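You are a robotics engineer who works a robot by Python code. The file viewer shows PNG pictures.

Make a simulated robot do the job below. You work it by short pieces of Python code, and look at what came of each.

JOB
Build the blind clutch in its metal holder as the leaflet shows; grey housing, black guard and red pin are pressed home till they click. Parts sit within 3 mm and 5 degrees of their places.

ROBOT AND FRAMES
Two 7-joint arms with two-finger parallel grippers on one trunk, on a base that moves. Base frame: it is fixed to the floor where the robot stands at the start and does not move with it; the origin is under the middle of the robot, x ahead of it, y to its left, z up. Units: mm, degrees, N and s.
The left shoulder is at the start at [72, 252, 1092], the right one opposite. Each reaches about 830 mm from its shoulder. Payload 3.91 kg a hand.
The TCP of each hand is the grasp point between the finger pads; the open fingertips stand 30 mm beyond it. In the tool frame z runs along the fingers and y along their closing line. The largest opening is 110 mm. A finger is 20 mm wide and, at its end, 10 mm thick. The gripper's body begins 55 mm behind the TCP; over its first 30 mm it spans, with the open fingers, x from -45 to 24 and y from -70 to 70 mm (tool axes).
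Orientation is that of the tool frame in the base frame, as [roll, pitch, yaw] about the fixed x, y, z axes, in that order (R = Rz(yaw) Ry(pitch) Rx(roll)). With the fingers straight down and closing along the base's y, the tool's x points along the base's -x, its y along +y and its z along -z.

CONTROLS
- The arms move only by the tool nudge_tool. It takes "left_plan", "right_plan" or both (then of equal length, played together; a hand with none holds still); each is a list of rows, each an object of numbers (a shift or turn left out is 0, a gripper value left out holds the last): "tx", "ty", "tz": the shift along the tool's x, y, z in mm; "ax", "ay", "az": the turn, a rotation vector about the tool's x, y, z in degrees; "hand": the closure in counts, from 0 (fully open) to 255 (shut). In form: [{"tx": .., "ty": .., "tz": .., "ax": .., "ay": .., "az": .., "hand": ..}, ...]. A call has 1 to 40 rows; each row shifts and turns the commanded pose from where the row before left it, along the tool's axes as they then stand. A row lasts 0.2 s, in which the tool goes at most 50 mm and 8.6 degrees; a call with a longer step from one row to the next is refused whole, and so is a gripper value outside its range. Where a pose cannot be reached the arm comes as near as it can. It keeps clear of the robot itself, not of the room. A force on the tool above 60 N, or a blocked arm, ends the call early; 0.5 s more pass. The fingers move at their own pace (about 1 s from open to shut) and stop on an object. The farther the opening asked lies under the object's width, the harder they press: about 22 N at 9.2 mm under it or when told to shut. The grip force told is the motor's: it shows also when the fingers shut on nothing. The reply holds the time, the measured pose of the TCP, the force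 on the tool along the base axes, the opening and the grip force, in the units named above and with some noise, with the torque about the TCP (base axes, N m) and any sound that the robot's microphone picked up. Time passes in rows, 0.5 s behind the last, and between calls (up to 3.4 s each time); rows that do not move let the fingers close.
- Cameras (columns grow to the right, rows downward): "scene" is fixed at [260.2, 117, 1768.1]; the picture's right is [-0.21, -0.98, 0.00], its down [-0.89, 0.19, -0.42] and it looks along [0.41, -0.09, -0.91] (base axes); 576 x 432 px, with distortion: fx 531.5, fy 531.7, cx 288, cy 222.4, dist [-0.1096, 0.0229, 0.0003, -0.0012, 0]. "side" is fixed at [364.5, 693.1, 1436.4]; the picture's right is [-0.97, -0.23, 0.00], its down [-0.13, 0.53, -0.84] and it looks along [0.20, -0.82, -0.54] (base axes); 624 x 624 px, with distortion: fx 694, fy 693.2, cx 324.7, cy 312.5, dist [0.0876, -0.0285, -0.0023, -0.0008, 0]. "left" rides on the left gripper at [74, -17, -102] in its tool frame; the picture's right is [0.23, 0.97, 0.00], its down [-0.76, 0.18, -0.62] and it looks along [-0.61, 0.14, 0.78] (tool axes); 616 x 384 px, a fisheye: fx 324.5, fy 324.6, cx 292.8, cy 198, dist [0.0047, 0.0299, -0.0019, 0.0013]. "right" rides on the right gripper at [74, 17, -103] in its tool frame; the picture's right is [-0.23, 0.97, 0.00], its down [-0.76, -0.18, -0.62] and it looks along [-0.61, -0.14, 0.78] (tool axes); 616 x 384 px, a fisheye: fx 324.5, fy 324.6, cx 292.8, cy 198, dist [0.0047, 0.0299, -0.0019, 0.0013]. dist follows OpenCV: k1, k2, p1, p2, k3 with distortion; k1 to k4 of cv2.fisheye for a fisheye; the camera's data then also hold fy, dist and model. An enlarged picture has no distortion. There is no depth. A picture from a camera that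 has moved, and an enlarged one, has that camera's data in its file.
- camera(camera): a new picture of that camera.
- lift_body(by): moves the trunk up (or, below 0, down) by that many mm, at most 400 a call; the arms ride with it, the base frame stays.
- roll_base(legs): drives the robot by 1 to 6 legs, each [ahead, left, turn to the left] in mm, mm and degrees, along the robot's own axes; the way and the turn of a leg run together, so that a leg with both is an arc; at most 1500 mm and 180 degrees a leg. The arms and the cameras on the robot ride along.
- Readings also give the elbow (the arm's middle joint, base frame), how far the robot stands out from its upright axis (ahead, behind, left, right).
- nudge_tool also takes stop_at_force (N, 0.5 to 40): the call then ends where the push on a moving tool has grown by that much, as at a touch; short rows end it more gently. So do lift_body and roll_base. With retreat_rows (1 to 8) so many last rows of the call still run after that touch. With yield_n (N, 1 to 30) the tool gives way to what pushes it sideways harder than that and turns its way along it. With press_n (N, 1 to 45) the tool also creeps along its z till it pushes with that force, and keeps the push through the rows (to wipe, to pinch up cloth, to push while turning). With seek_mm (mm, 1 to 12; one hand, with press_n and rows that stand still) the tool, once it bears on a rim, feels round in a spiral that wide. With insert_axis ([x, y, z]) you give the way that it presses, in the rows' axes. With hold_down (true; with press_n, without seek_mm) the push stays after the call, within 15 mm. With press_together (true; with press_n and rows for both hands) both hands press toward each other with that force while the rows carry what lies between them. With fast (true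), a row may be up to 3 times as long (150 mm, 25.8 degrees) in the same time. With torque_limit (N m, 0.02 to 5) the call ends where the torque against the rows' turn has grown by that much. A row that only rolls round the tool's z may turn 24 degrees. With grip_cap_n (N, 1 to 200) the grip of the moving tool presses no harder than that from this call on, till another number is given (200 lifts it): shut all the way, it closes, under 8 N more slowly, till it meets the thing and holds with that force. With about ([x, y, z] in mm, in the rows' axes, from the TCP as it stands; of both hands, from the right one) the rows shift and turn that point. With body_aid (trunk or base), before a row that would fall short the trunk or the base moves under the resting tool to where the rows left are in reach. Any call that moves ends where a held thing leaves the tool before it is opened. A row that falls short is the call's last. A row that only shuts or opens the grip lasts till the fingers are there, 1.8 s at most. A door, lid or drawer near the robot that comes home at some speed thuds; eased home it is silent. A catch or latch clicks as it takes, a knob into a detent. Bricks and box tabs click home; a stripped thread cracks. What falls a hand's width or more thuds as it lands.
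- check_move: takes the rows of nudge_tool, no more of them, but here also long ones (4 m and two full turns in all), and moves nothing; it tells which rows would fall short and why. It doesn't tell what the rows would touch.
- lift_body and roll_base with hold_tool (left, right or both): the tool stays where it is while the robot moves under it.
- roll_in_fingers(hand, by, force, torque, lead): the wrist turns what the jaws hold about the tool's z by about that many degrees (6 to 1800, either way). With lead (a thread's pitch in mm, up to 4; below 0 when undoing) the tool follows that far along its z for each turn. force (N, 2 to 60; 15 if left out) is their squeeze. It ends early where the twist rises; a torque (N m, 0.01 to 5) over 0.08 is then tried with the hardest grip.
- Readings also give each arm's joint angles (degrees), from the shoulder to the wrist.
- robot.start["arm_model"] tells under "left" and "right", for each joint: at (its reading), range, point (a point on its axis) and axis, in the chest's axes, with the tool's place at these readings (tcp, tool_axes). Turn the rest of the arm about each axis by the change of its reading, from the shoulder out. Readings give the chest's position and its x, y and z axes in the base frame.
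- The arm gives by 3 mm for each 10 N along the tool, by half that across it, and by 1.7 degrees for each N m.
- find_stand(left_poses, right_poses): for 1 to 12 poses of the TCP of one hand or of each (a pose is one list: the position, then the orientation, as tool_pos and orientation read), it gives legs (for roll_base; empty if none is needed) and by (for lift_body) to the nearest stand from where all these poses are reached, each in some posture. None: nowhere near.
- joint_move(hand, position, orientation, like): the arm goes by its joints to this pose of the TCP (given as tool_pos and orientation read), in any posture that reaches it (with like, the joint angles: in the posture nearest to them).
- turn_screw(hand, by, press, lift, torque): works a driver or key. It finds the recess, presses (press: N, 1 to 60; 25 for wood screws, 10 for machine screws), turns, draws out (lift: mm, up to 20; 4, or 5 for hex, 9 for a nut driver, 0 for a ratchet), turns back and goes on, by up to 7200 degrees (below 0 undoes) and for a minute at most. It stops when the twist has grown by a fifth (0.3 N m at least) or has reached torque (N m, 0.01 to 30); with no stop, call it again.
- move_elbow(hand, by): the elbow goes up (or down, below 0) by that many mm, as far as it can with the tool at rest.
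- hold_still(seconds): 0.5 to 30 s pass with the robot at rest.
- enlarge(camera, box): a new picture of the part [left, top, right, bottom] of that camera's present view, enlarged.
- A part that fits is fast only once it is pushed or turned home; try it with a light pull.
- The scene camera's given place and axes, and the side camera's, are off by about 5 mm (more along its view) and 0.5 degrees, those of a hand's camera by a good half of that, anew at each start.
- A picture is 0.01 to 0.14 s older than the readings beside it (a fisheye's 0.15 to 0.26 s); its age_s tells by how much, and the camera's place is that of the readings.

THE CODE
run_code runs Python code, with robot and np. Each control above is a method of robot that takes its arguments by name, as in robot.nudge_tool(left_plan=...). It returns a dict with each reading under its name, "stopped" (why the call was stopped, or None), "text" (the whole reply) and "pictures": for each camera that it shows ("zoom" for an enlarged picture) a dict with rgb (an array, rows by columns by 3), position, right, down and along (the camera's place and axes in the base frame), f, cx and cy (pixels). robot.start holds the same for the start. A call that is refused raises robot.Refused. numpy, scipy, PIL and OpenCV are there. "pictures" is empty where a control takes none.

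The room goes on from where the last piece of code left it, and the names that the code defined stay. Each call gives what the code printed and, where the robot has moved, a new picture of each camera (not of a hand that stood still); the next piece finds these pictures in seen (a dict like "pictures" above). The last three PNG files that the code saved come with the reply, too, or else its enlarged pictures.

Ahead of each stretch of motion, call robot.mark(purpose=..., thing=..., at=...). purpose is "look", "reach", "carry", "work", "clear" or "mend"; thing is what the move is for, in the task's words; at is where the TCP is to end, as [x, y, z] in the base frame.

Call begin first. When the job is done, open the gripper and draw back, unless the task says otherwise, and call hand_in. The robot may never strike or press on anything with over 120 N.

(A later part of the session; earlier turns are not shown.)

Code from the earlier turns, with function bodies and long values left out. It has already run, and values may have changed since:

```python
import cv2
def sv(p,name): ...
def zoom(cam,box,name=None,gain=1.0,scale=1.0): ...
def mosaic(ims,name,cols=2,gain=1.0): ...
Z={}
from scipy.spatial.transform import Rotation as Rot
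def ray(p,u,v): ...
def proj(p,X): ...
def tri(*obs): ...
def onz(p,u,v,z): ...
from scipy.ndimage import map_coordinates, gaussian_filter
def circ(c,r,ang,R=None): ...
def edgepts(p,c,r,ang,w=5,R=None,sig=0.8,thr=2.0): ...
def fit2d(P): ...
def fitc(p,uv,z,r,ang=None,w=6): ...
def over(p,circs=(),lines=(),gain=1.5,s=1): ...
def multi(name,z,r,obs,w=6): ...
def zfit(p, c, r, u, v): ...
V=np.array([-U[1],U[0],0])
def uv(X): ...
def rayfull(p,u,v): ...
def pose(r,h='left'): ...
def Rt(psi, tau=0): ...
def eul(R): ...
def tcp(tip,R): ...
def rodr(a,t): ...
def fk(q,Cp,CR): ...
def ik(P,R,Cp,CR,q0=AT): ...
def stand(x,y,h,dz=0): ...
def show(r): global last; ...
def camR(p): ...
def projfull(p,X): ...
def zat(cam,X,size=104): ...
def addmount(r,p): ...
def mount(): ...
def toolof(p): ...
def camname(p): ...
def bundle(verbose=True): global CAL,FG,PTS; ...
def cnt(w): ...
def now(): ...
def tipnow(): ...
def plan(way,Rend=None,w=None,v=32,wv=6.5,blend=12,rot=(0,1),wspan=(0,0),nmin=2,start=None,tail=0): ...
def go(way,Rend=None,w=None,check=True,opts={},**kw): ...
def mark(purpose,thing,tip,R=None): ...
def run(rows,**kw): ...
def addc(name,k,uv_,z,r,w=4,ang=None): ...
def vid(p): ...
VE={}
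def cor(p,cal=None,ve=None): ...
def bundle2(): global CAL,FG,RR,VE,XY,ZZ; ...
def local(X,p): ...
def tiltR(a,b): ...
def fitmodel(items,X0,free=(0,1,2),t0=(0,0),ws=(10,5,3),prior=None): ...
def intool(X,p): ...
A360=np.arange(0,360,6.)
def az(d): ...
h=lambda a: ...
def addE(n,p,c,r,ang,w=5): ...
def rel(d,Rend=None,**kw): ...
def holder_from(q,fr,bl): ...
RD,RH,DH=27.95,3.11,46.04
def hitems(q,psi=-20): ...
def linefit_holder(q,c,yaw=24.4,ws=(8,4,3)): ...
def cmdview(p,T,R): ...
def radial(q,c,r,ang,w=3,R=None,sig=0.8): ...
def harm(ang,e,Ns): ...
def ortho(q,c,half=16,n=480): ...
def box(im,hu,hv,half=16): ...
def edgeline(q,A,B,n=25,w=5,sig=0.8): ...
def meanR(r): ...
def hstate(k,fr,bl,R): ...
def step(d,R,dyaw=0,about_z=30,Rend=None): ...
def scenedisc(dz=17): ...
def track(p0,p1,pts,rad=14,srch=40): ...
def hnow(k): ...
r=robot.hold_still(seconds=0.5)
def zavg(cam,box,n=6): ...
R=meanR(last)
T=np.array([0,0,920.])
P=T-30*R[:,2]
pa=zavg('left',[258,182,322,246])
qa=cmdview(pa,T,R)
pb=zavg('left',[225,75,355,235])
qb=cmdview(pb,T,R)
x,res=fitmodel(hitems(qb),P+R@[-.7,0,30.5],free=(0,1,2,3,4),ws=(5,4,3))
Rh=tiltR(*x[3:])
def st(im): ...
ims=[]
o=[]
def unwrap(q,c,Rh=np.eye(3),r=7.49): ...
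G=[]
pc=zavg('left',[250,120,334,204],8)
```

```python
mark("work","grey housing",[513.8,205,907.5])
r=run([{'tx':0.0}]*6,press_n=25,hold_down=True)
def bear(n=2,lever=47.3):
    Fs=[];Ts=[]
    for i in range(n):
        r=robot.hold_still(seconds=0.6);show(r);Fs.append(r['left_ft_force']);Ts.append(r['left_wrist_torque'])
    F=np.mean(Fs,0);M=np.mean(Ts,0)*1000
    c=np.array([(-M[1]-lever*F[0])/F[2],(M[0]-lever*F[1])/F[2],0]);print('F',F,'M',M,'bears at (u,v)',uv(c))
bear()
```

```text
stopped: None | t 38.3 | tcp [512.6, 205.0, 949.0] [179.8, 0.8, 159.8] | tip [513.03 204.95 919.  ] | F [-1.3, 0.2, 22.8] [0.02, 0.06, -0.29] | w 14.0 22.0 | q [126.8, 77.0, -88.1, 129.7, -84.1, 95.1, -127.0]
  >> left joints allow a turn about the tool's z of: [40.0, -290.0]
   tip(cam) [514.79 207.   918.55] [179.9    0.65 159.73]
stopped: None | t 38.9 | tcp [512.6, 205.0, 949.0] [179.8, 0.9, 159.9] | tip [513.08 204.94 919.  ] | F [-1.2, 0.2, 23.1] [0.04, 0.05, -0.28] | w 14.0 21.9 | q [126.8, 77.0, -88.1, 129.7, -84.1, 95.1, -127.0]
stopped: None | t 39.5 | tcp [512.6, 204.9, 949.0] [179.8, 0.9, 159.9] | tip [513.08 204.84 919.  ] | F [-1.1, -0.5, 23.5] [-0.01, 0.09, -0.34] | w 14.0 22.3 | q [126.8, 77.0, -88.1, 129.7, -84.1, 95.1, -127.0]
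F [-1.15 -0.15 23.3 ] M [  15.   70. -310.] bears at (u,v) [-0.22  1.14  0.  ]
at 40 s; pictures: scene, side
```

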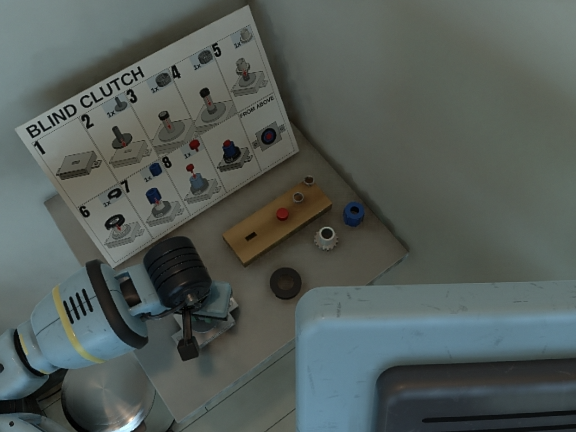

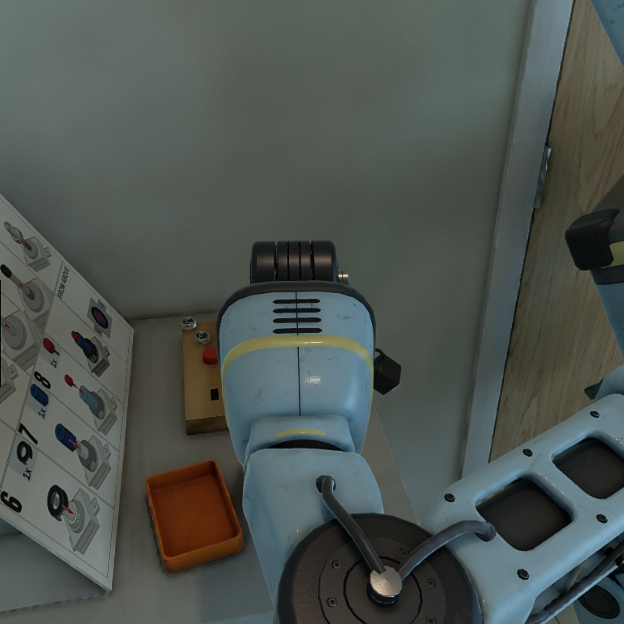

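```python
d=hnow('l17_hold')
mark("work","grey housing",[513.8,205,907.5])
r=run([{'az':1.0}]*4+[{'tx':0.0}]*2,press_n=12,hold_down=True)
bear(1)
try: d=hnow('l18_hold')
except Exception as e: print(e);sv(Z['l18_hold'],'a.png')
```

```text
holder [  0.35  -0.01 903.56] 0.04 housing [  0.57  -0.34 919.67  -0.13  -0.89] [(44, -0.01, 0.03), (23, 0.0, 0.05), (60, 0.03, 0.04)] in tool [-0.64 -0.12 30.33] 
 key bottom off (u,v,z) [ 0.28 -0.53 -0.88] phase [(40, 0.035, 6.15)]
scene [(51, -0.01, 0.07)] [ 0.38 -0.3  16.12]
stopped: None | t 41.0 | tcp [512.7, 205.2, 948.7] [179.9, 0.5, 156.1] | tip [512.96 205.14 918.7 ] | F [0.8, -2.0, 10.4] [-0.06, -0.01, -0.14] | w 14.0 21.8 | q [126.5, 77.1, -87.8, 129.8, -84.0, 95.1, -130.8]
  >> left joints allow a turn about the tool's z of: [40.0, -300.0]
   tip(cam) [514.22 205.97 918.24] [-179.91    0.46  156.04]
stopped: None | t 41.6 | tcp [512.4, 204.3, 947.4] [179.9, 0.7, 155.9] | tip [512.76 204.2  917.4 ] | F [-0.8, 1.0, 10.0] [0.05, 0.01, -0.26] | w 14.0 21.8 | q [126.4, 77.2, -87.8, 129.9, -84.1, 95.0, -130.9]
F [-0.8  1.  10. ] M [  50.   10. -260.] bears at (u,v) [ 2.65 -0.9   0.  ]
holder [  0.47  -0.24 904.04] -0.32 housing [  0.54  -0.38 919.67  -0.2   -0.73] [(44, -0.0, 0.03), (23, 0.03, 0.03), (60, 0.03, 0.03)] in tool [-0.65 -0.13 30.34] 
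 key bottom off (u,v,z) [ 0.19 -0.3  -1.37] phase [(40, 0.033, 2.42)]
scene [(45, 0.01, 0.07)] [ 0.27 -0.06 15.63]
at 42 s; pictures: scene, left, side, a.png
```

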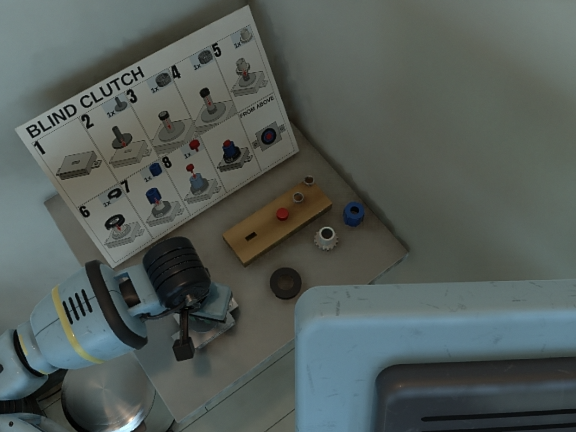

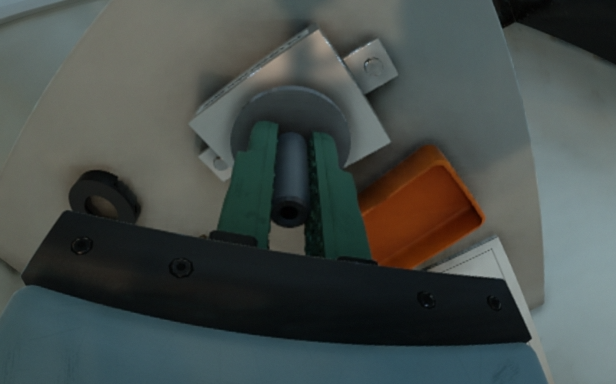

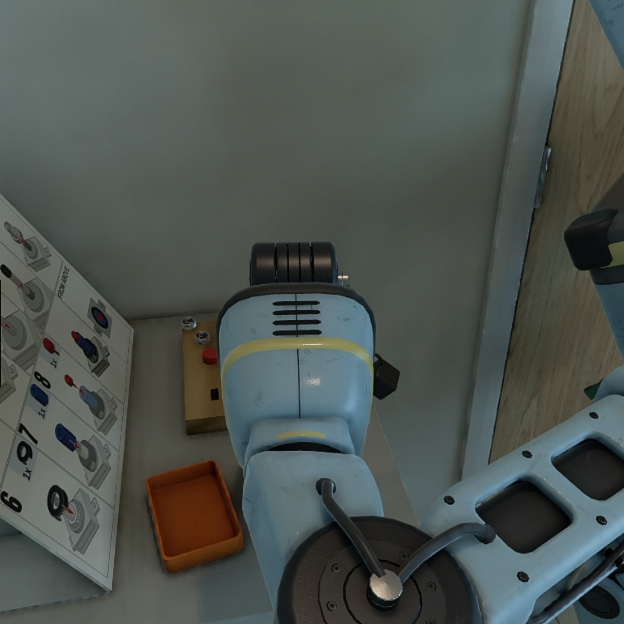

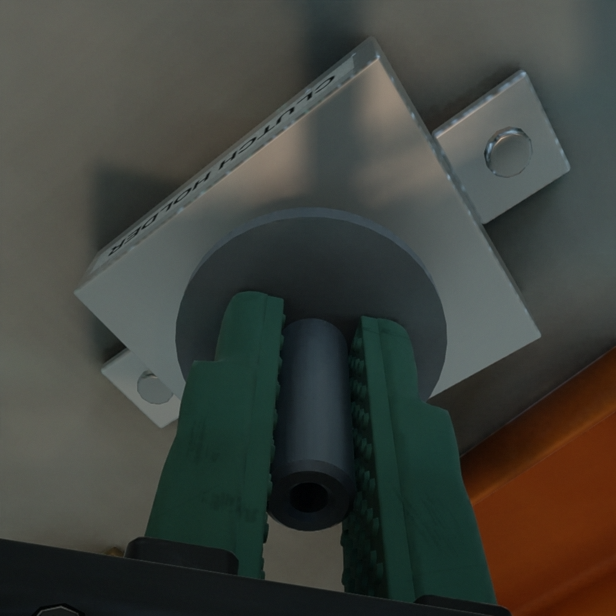

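```python
r=run([{'az':1.35}]*4+[{'tx':0.0}]*6,press_n=12,hold_down=True)
bear(1)
Z['l19_hold']=zoom('left',[170,20,410,260],'a.png',gain=1.5,scale=2)
```

```text
stopped: None | t 43.8 | tcp [514.1, 204.3, 936.9] [180.0, 0.2, 151.2] | tip [514.19 204.25 906.9 ] | F [3.2, 0.4, 12.0] [0.11, 0.16, 0.11] | w 14.0 21.7 | q [124.9, 77.1, -88.1, 129.8, -85.3, 94.1, -135.7]
  >> left joints allow a turn about the tool's z of: [30.0, -300.0]
  >> heard: snap
   tip(cam) [513.33 205.6  907.95] [-179.99    0.06  151.14]
stopped: None | t 44.4 | tcp [514.1, 204.3, 936.9] [180.0, 0.2, 151.2] | tip [514.19 204.25 906.9 ] | F [1.8, 0.7, 11.5] [0.14, 0.17, 0.15] | w 14.0 22.2 | q [124.9, 77.1, -88.1, 129.8, -85.3, 94.0, -135.8]
F [ 1.8  0.7 11.5] M [140. 170. 150.] bears at (u,v) [-16.4  17.6   0. ]
at 44 s; pictures: scene, left, side, a.png
```

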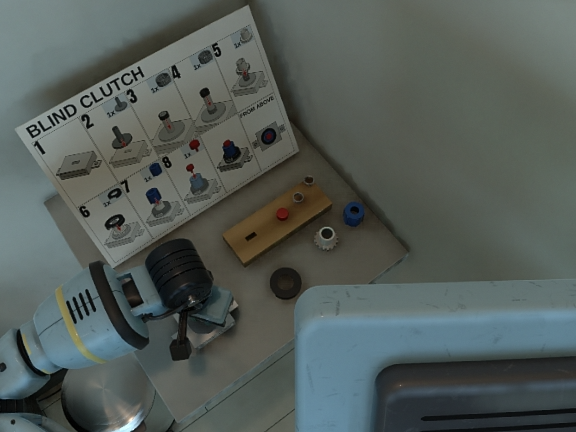

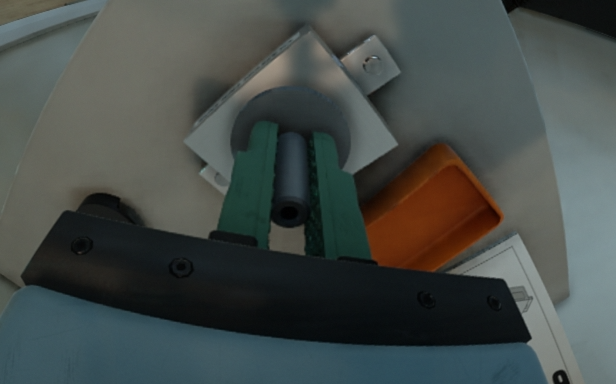

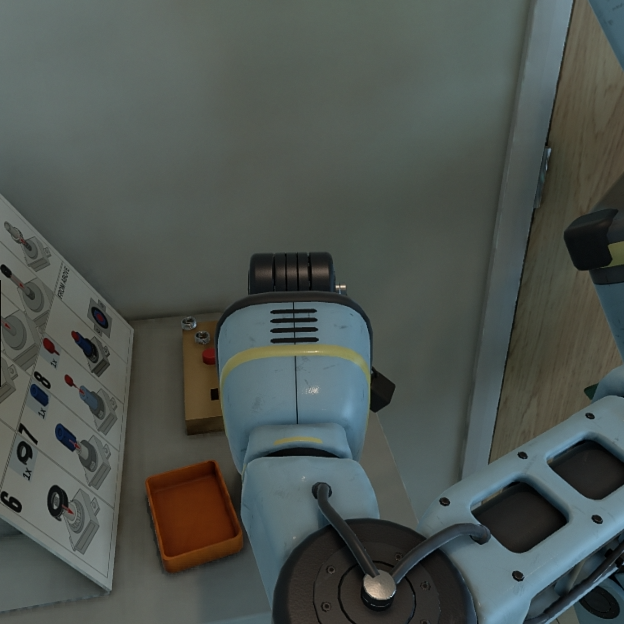

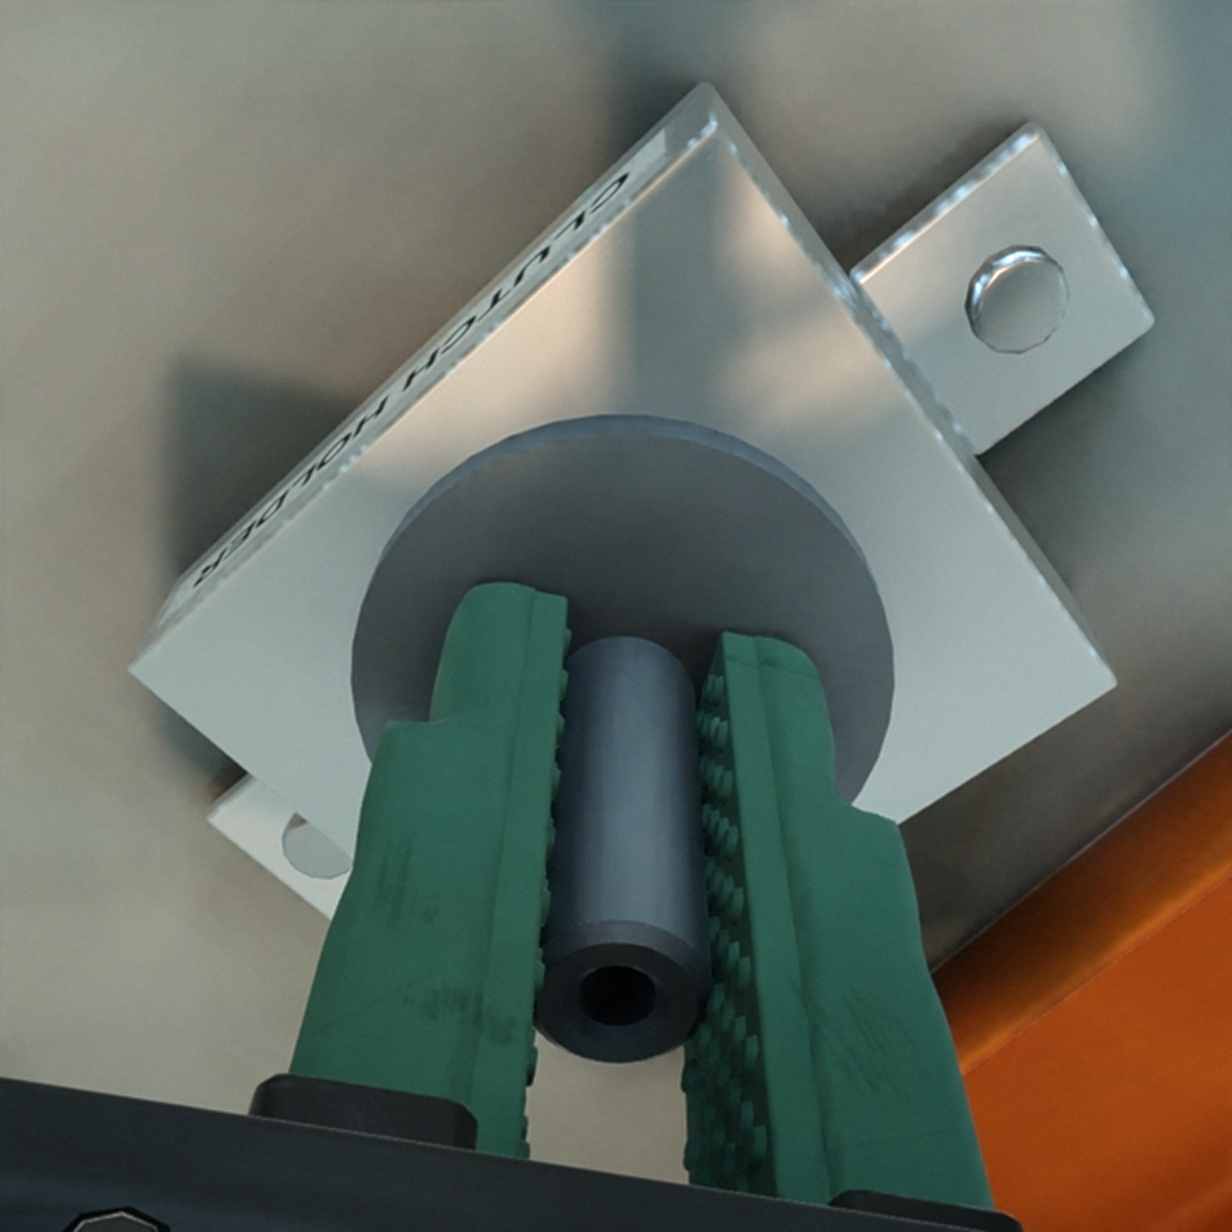

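```python
d=hstate('l19_hold',(127,669),(1118,685),meanR(last))
STILL=[{'tx':0.0}]
def pull(target=3.5,R=None,n=4):
    R=meanR(last) if R is None else R
    dz=1.2
    for i in range(n):
        r=run([step([0,0,dz/2],R)]*2+STILL*3);F=r['left_ft_force'][2]
        if F<-target+1.0: return True
        dz=float(np.clip((F+target)*0.3,0.5,5))
    return False
mark("work","grey housing",[514,204.5,908])
print(pull(n=3))
```

```text
holder [  0.3   -0.24 914.76] -0.07 housing [  0.48  -0.41 919.71  -0.03  -0.16] [(43, -0.02, 0.03), (23, 0.01, 0.02), (60, 0.03, 0.03)] in tool [-0.62 -0.13 30.29] 
 key bottom off (u,v,z) [  0.14  -0.26 -12.05] phase [(40, 0.034, 6.52)]
stopped: None | t 45.5 | tcp [514.1, 204.4, 936.9] [180.0, 0.2, 151.1] | tip [514.19 204.35 906.9 ] | F [1.3, -1.8, 9.6] [0.08, 0.12, 0.11] | w 14.0 22.1 | q [124.8, 77.2, -88.0, 129.8, -85.3, 94.0, -135.9]
  >> left joints allow a turn about the tool's z of: [30.0, -300.0]
   tip(cam) [513.23 205.34 907.07] [-179.99    0.15  151.17]
stopped: None | t 46.6 | tcp [514.1, 204.3, 936.9] [-179.9, 0.2, 151.1] | tip [514.17 204.2  906.9 ] | F [-0.6, -0.2, -0.2] [-0.02, -0.02, 0.03] | w 14.0 22.3 | q [124.7, 77.1, -87.9, 129.9, -85.2, 94.1, -135.8]
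  >> left joints allow a turn about the tool's z of: [30.0, -300.0]
   tip(cam) [513.22 205.33 907.01] [-179.98    0.11  151.14]
stopped: None | t 47.7 | tcp [514.1, 204.4, 936.9] [180.0, 0.2, 151.1] | tip [514.19 204.35 906.9 ] | F [2.8, -1.5, -3.8] [0.05, -0.03, 0.06] | w 14.0 21.9 | q [124.7, 77.2, -87.9, 130.0, -85.2, 94.1, -135.7]
  >> left joints allow a turn about the tool's z of: [30.0, -300.0]
   tip(cam) [513.21 205.31 907.06] [-179.99    0.15  151.14]
True
at 48 s; pictures: scene, side, 232_zoom.png
```

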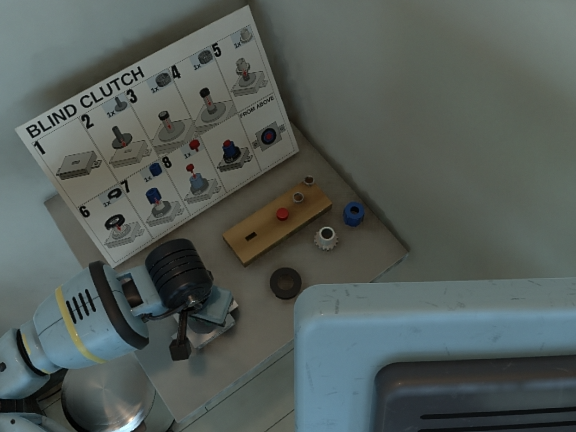

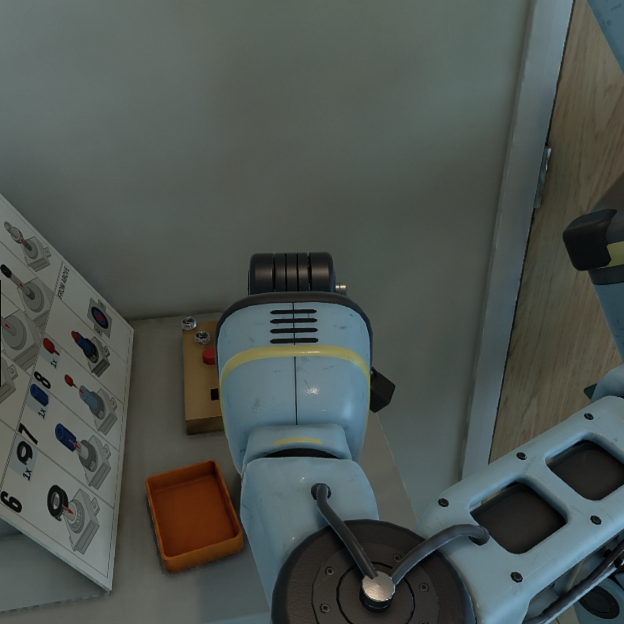

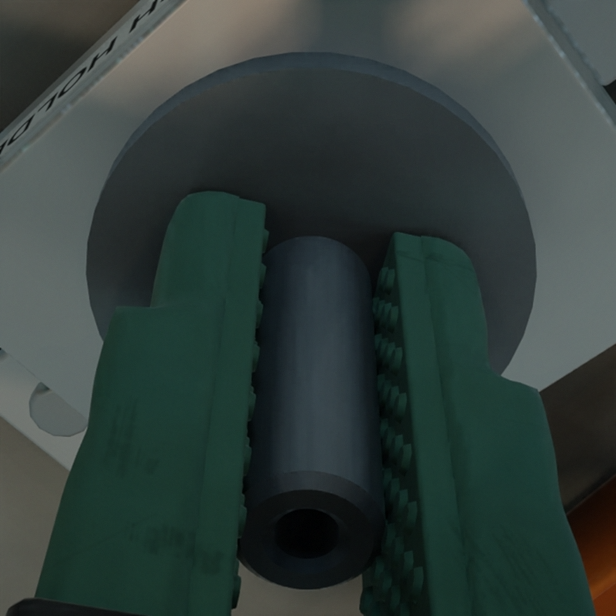

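```python
ZD=907.1;ZB=904.15;ZT=880.1
AXIS=np.array([514.2,204.7,0])
for n,k,u_,v_ in [('s1','l2_spr',333,357),('s1','l1_spr',300,334),('s1','c_hous',530,43),('s1','s_hous',221,59),('s2','l2_spr',237,525),('s2','l1_spr',209,438),('s2','c_spr',294,123),('s2','s_spr',231,212),('pin','c_hous',434,139),('pin','l1_spr',433,235)]: print(n,k,onz(cor(Z[k],None,VE),u_,v_,ZB+10))
S1=onz(cor(Z['c_hous']),530,43,ZB+10);S2=onz(cor(Z['c_spr']),294,123,ZB+10);PIN=onz(cor(Z['c_hous']),434,139,ZB+10)
def tipnow():
    P,R=now();P2,R2=pose(last);R=Rot.from_matrix([R,R2]).mean().as_matrix();return (P+P2)/2+30*R[:,2],R
T,R=tipnow();T=T+[0,0,1.2]
mark("clear","grey housing",T+[0,0,55])
r=run([{'hand':cnt(32)}])
G=np.r_[S1[:2],ZB+24]
mark("reach","first spring",G)
r=go([T+[0,0,68],np.r_[G[:2],ZB+60],G],Rt(-29),start=(T,R),v=36,blend=16,tail=3)
Z['s1a']=zoom('left',[235,85,355,205],'a.png',gain=1.5,scale=2)
```

```text
s1 l2_spr [699.17   1.64 914.15]
s1 l1_spr [698.96   1.25 914.15]
s1 c_hous [699.35   0.97 914.15]
s1 s_hous [699.4    1.12 914.15]
s2 l2_spr [729.62 -25.83 914.15]
s2 l1_spr [729.57 -26.18 914.15]
s2 c_spr [729.56 -26.3  914.15]
s2 s_spr [730.   -26.88 914.15]
pin c_hous [673.45  36.42 914.15]
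pin l1_spr [673.51  36.4  914.15]
stopped: None | t 48.7 | tcp [514.2, 204.3, 936.9] [180.0, 0.2, 151.1] | tip [514.29 204.25 906.9 ] | F [-0.1, -0.6, -0.1] [-0.01, 0.0, 0.0] | w 32.2 0.1 | q [124.6, 77.0, -87.9, 129.8, -85.2, 94.1, -135.8]
  >> left joints allow a turn about the tool's z of: [30.0, -300.0]
   tip(cam) [513.3  205.26 907.1 ] [-180.      0.1   151.12]
check: 17 rows; every row is in reach
stopped: None | t 52.2 | tcp [697.6, -0.2, 956.9] [180.0, 0.1, 150.7] | tip [697.65  -0.23 926.9 ] | F [0.6, -0.4, -0.2] [-0.02, -0.01, 0.01] | w 32.2 0.1 | q [124.6, 29.6, -87.6, 69.9, -88.0, 95.5, -148.7]
  >> left joints allow a turn about the tool's z of: [20.0, -320.0]
   tip(cam) [697.8    1.45 927.96] [-179.97   -0.01  150.67]
at 52 s; pictures: scene, left, side, a.png
```

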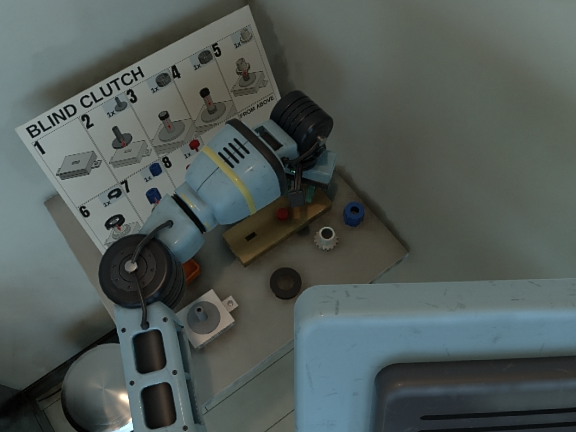

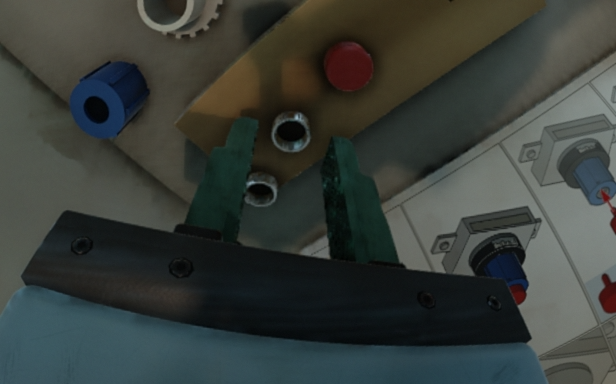

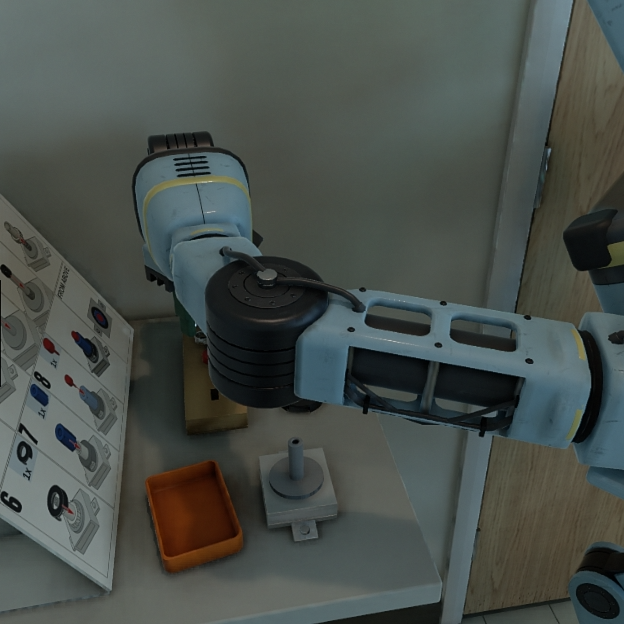

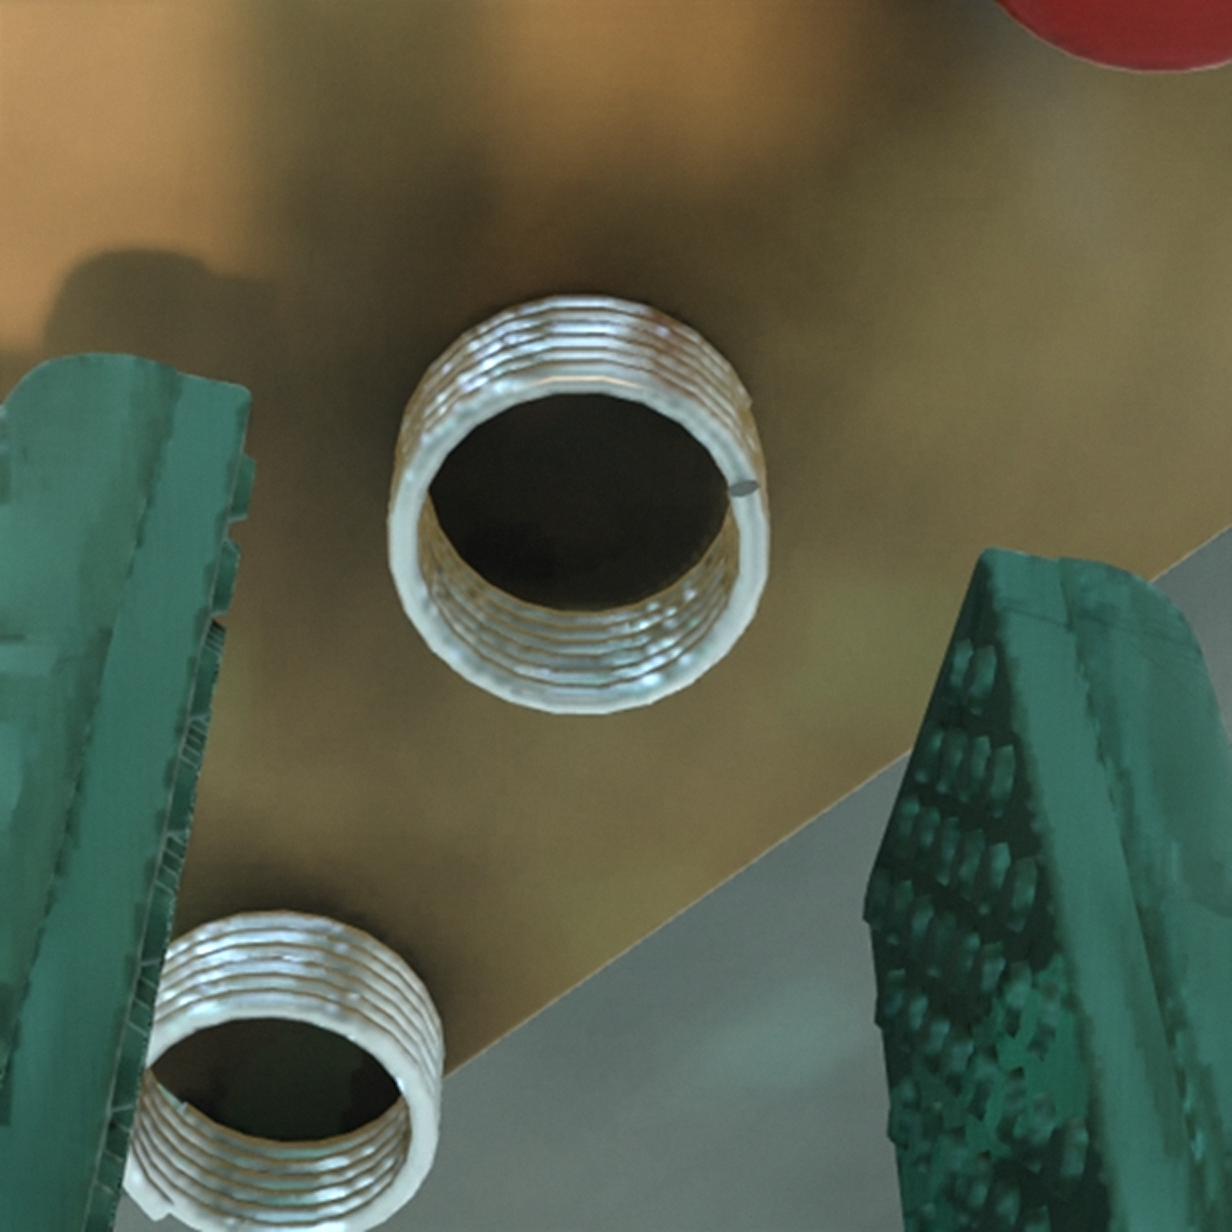

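```python
def view(p):
    T,R=tipnow();return cmdview(p,T,R),T,R
q,T,R=view(Z['s1a']);print(T)
pb=zoom('left',[55,45,159,149]);qb=cmdview(pb,T,R);c=onz(qb,*proj(qb,np.r_[XY['b'],ZZ['b']])[0],ZZ['b'])
print('blue',fitmodel([(qb,0,17.47,A360),(qb,0,8.19,A360)],c,ws=(16,8,4)),XY['b'],ZZ['b'])
pp=zoom('left',[300,15,404,119]);qp=cmdview(pp,T,R)
def sitems(q,c,ro,ri,hh=4.1):
    a0=az(np.array(c)-q['position']);far=a0+np.arange(-70,71,5.);near=far+180
    return [(q,hh,ro,far),(q,-hh,ro,near),(q,hh,ri,a0+180+np.arange(-55,56,5.)),(q,-hh,ri,a0+np.arange(-55,56,5.))]
c=onz(q,*h((579,502)),ZB+5);print(c)
for ro,ri in [(10.0,8.3),(9.9,8.2)]:
    x,res=fitmodel(sitems(q,c,ro,ri),c,free=(0,1),ws=(8,5,4));print(x,res,R.T@(x[:3]-T))
print(np.linalg.norm(onz(q,*h((388,545)),ZB+9.2)-onz(q,*h((770,545)),ZB+9.2)),np.linalg.norm(onz(q,*h((419,545)),ZB+9.2)-onz(q,*h((739,545)),ZB+9.2)))
mosaic([over(q,[(x[:3]+[0,0,4.1],9.9),(x[:3]+[0,0,4.1],8.2),(x[:3]-[0,0,4.1],9.9),(x[:3]-[0,0,4.1],8.2)]),over(qp,[(np.r_[PIN[:2],ZB+9.5],10.65),(np.r_[PIN[:2],ZB+.5],10.65)]),over(qb,[])],'a.png')
Z['blue_close']=qb
Z['c_set']=zat('scene',[514,205,925],96);Z['s_set']=zat('side',[514,205,925])
mosaic([Z['c_set']['rgb'],Z['s_set']['rgb']],'b.png',gain=1.7)
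qc,qs=cor(Z['c_set']),cor(Z['s_set'])
print(fitmodel([(qc,DH,RH,A360),(qs,DH,RH,A360),(qc,-5,RD,np.arange(120,280,4.)),(qs,-5,RD,np.arange(30,190,4.))],np.r_[AXIS[:2],ZD],free=(0,1,2,3,4),ws=(5,3,2)))
```

```text
[697.72   0.61 927.43]
blue (array([651.75, -94.35, 912.88,   0.  ,   0.  ]), [(59, 0.0, 0.03), (60, 0.02, 0.03)]) [651.92 -93.09] 913.3269191431018
[699.16   0.14 909.15]
[699.47   0.25 909.15   0.     0.  ] [(28, -0.19, 0.19), (13, -0.27, 0.27), (23, -0.05, 0.05), (23, -0.01, 0.04)] [-1.68  0.54 18.28]
[699.41   0.13 909.15   0.     0.  ] [(29, -0.13, 0.13), (21, -0.27, 0.27), (23, 0.02, 0.03), (23, 0.1, 0.1)] [-1.69  0.41 18.28]
19.284439545271244 16.15450409617246
(array([514.29, 205.12, 907.43,   0.01,  -0.11]), [(58, 0.02, 0.06), (60, 0.02, 0.05), (40, -0.03, 0.05), (38, -0.0, 0.11)])
at 52 s; pictures: a.png, b.png
```

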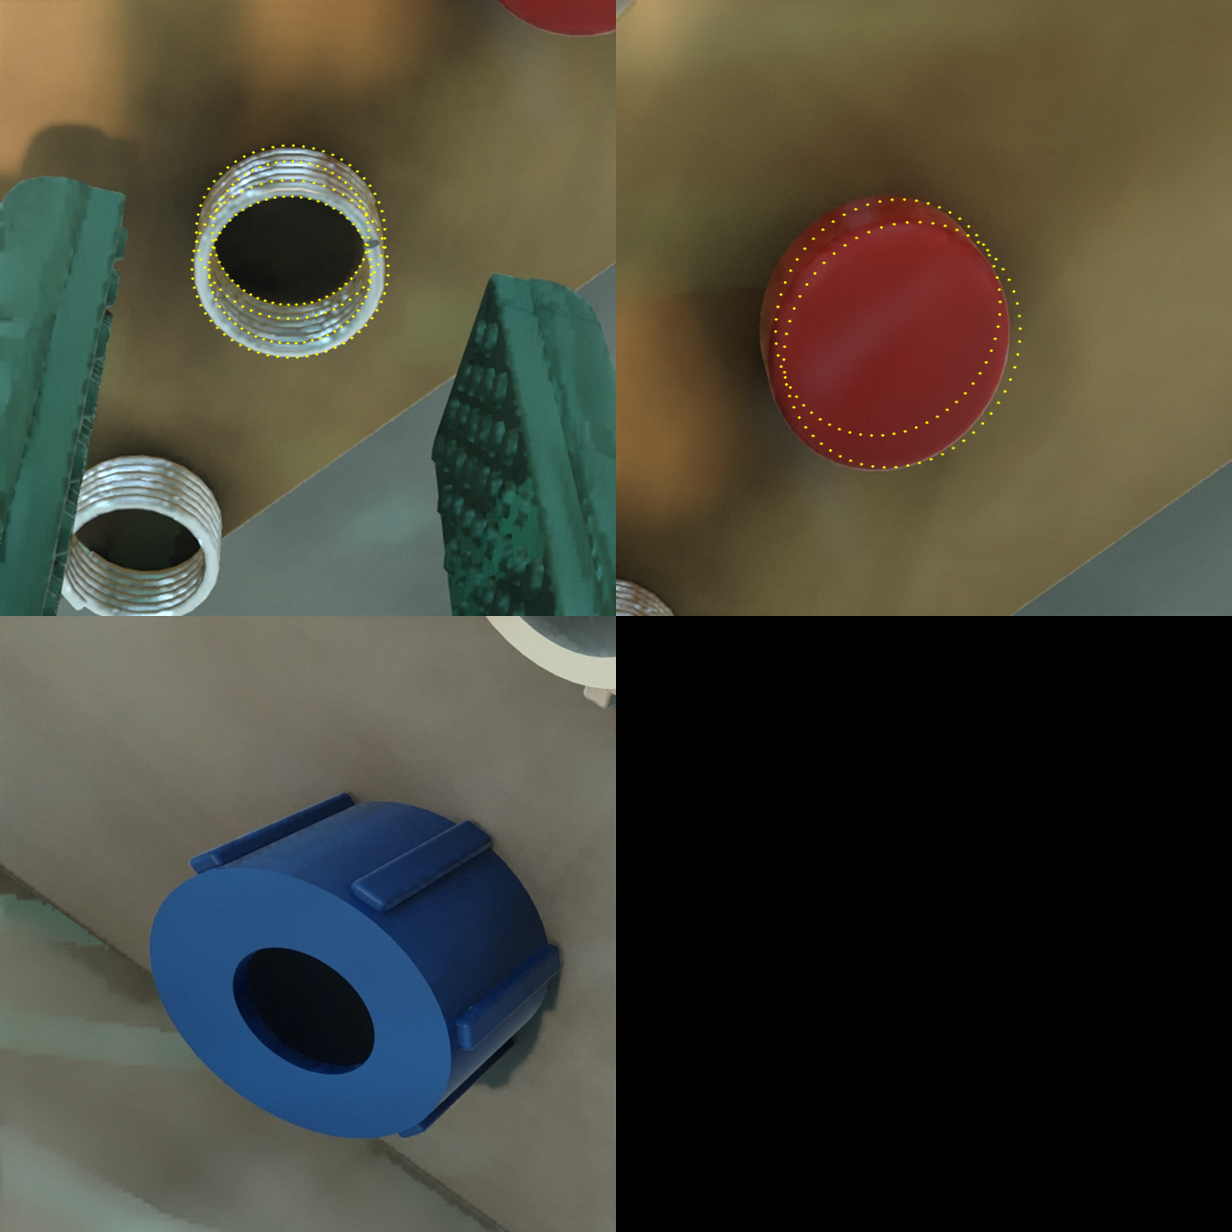

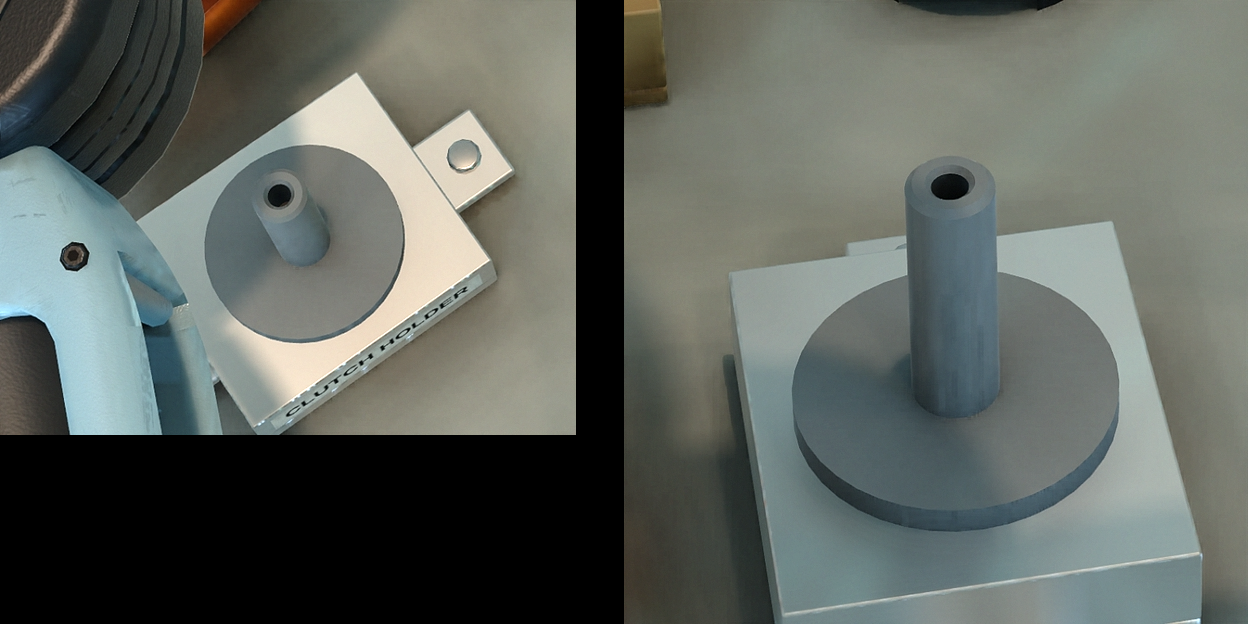

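```python
G=np.array([699.5,0.15,905.0])
mark("reach","first spring",G)
rows=plan([G+[0,0,10],G],v=8,blend=4,start=(T,R))+[{'hand':cnt(11.5)}]+STILL
r=run(rows,stop_at_force=8)
Z['s1b']=zoom('left',[235,95,355,215],'a.png',gain=1.8,scale=2)
```

```text
stopped: None | t 54.4 | tcp [700.5, 0.6, 934.9] [180.0, 0.1, 150.7] | tip [700.55   0.57 904.9 ] | F [0.8, -0.1, 0.0] [0.03, 0.0, -0.01] | w 18.7 15.2 | q [122.6, 29.7, -88.1, 69.9, -89.1, 93.5, -148.9]
  >> left joints allow a turn about the tool's z of: [20.0, -320.0]
   tip(cam) [699.89   0.94 905.13] [-179.89   -0.01  150.64]
at 54 s; pictures: scene, left, side, a.png
```

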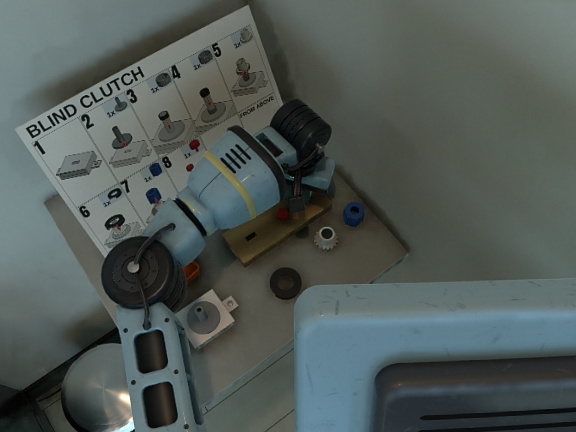

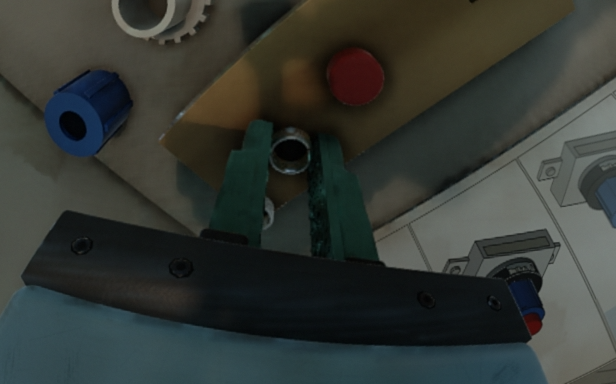

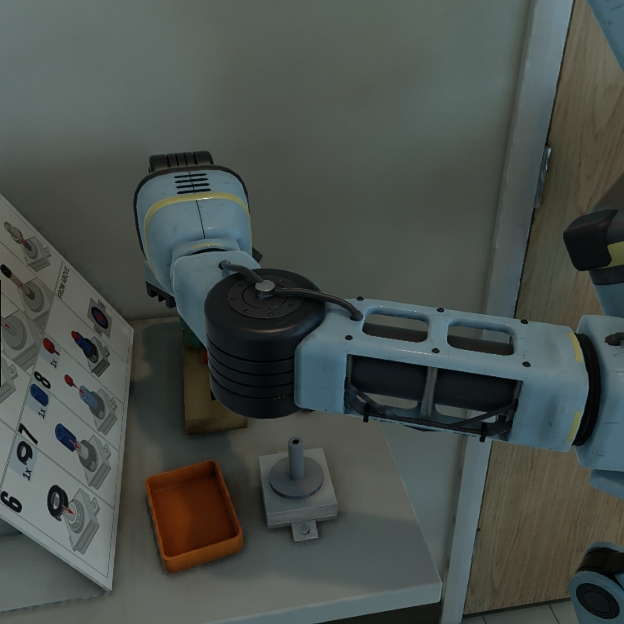

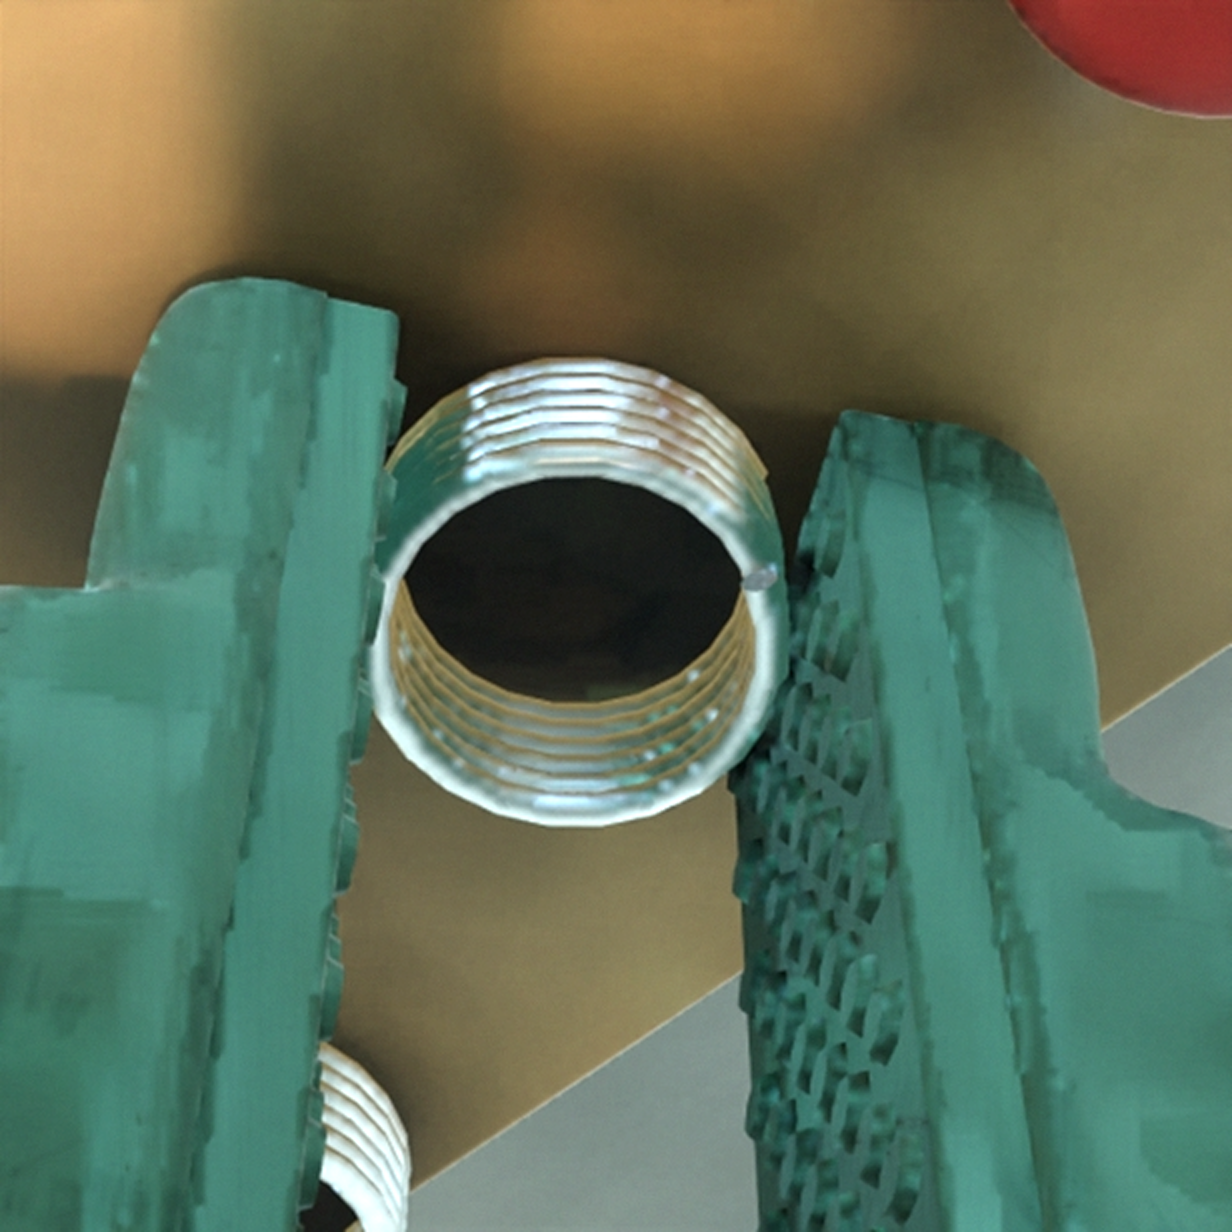

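```python
q,T,R=view(Z['s1b'])
qb=cmdview(zoom('left',[35,60,139,164]),T,R);xb,res=fitmodel([(qb,0,17.47,A360),(qb,0,8.19,A360)],np.r_[XY['b'],ZZ['b']],ws=(16,8,4));print('blue',xb,res)
zb=ZB+xb[2]-ZZ['b'];c=onz(q,*h((580,590)),zb+5)
def sitems(q,c,ro=9.65,ri=8.1,hh=4.1):
    a0=az(np.array(c)-q['position']);far=a0+np.arange(-45,46,4.);near=far+180
    return [(q,hh,ro,far),(q,-hh,ro,near),(q,hh,ri,a0+180+np.arange(-50,51,4.)),(q,-hh,ri,a0+np.arange(-50,51,4.))]
x,res=fitmodel(sitems(q,c),c,free=(0,1),ws=(8,5,4));SP=R.T@(x[:3]-T);print(x,res,SP)
G=np.r_[AXIS[:2],961]-Rt(-29)@[SP[0],SP[1],0]
mark("carry","first spring",G)
r=go([T+[0,0,45],np.r_[G[:2]+(T-G)[:2]*0.2,982],np.r_[G[:2],982],G],Rt(-29),start=(T,R),v=36,blend=14,tail=3)
Z['s1c']=zoom('left',[225,55,365,195],'a.png',gain=1.8,scale=2)
```

```text
blue [652.3  -94.29 912.71   0.     0.  ] [(59, -0.0, 0.03), (60, 0.03, 0.03)]
[700.79   0.47 908.53   0.     0.  ] [(23, 0.02, 0.03), (17, 0.24, 0.27), (9, 0.28, 0.28), (26, 0.01, 0.02)] [-0.64  0.03 -3.52]
check: 16 rows; every row is in reach
stopped: None | t 57.6 | tcp [513.2, 204.3, 991.4] [-179.9, 0.0, 151.2] | tip [513.17 204.25 961.4 ] | F [0.2, -0.4, -0.2] [0.02, 0.0, -0.04] | w 18.7 15.8 | q [129.5, 75.4, -82.3, 127.5, -77.8, 101.7, -135.1]
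  >> left joints allow a turn about the tool's z of: [30.0, -300.0]
   tip(cam) [513.39 205.18 962.82] [179.99  -0.12 151.17]
at 58 s; pictures: scene, left, side, a.png
```

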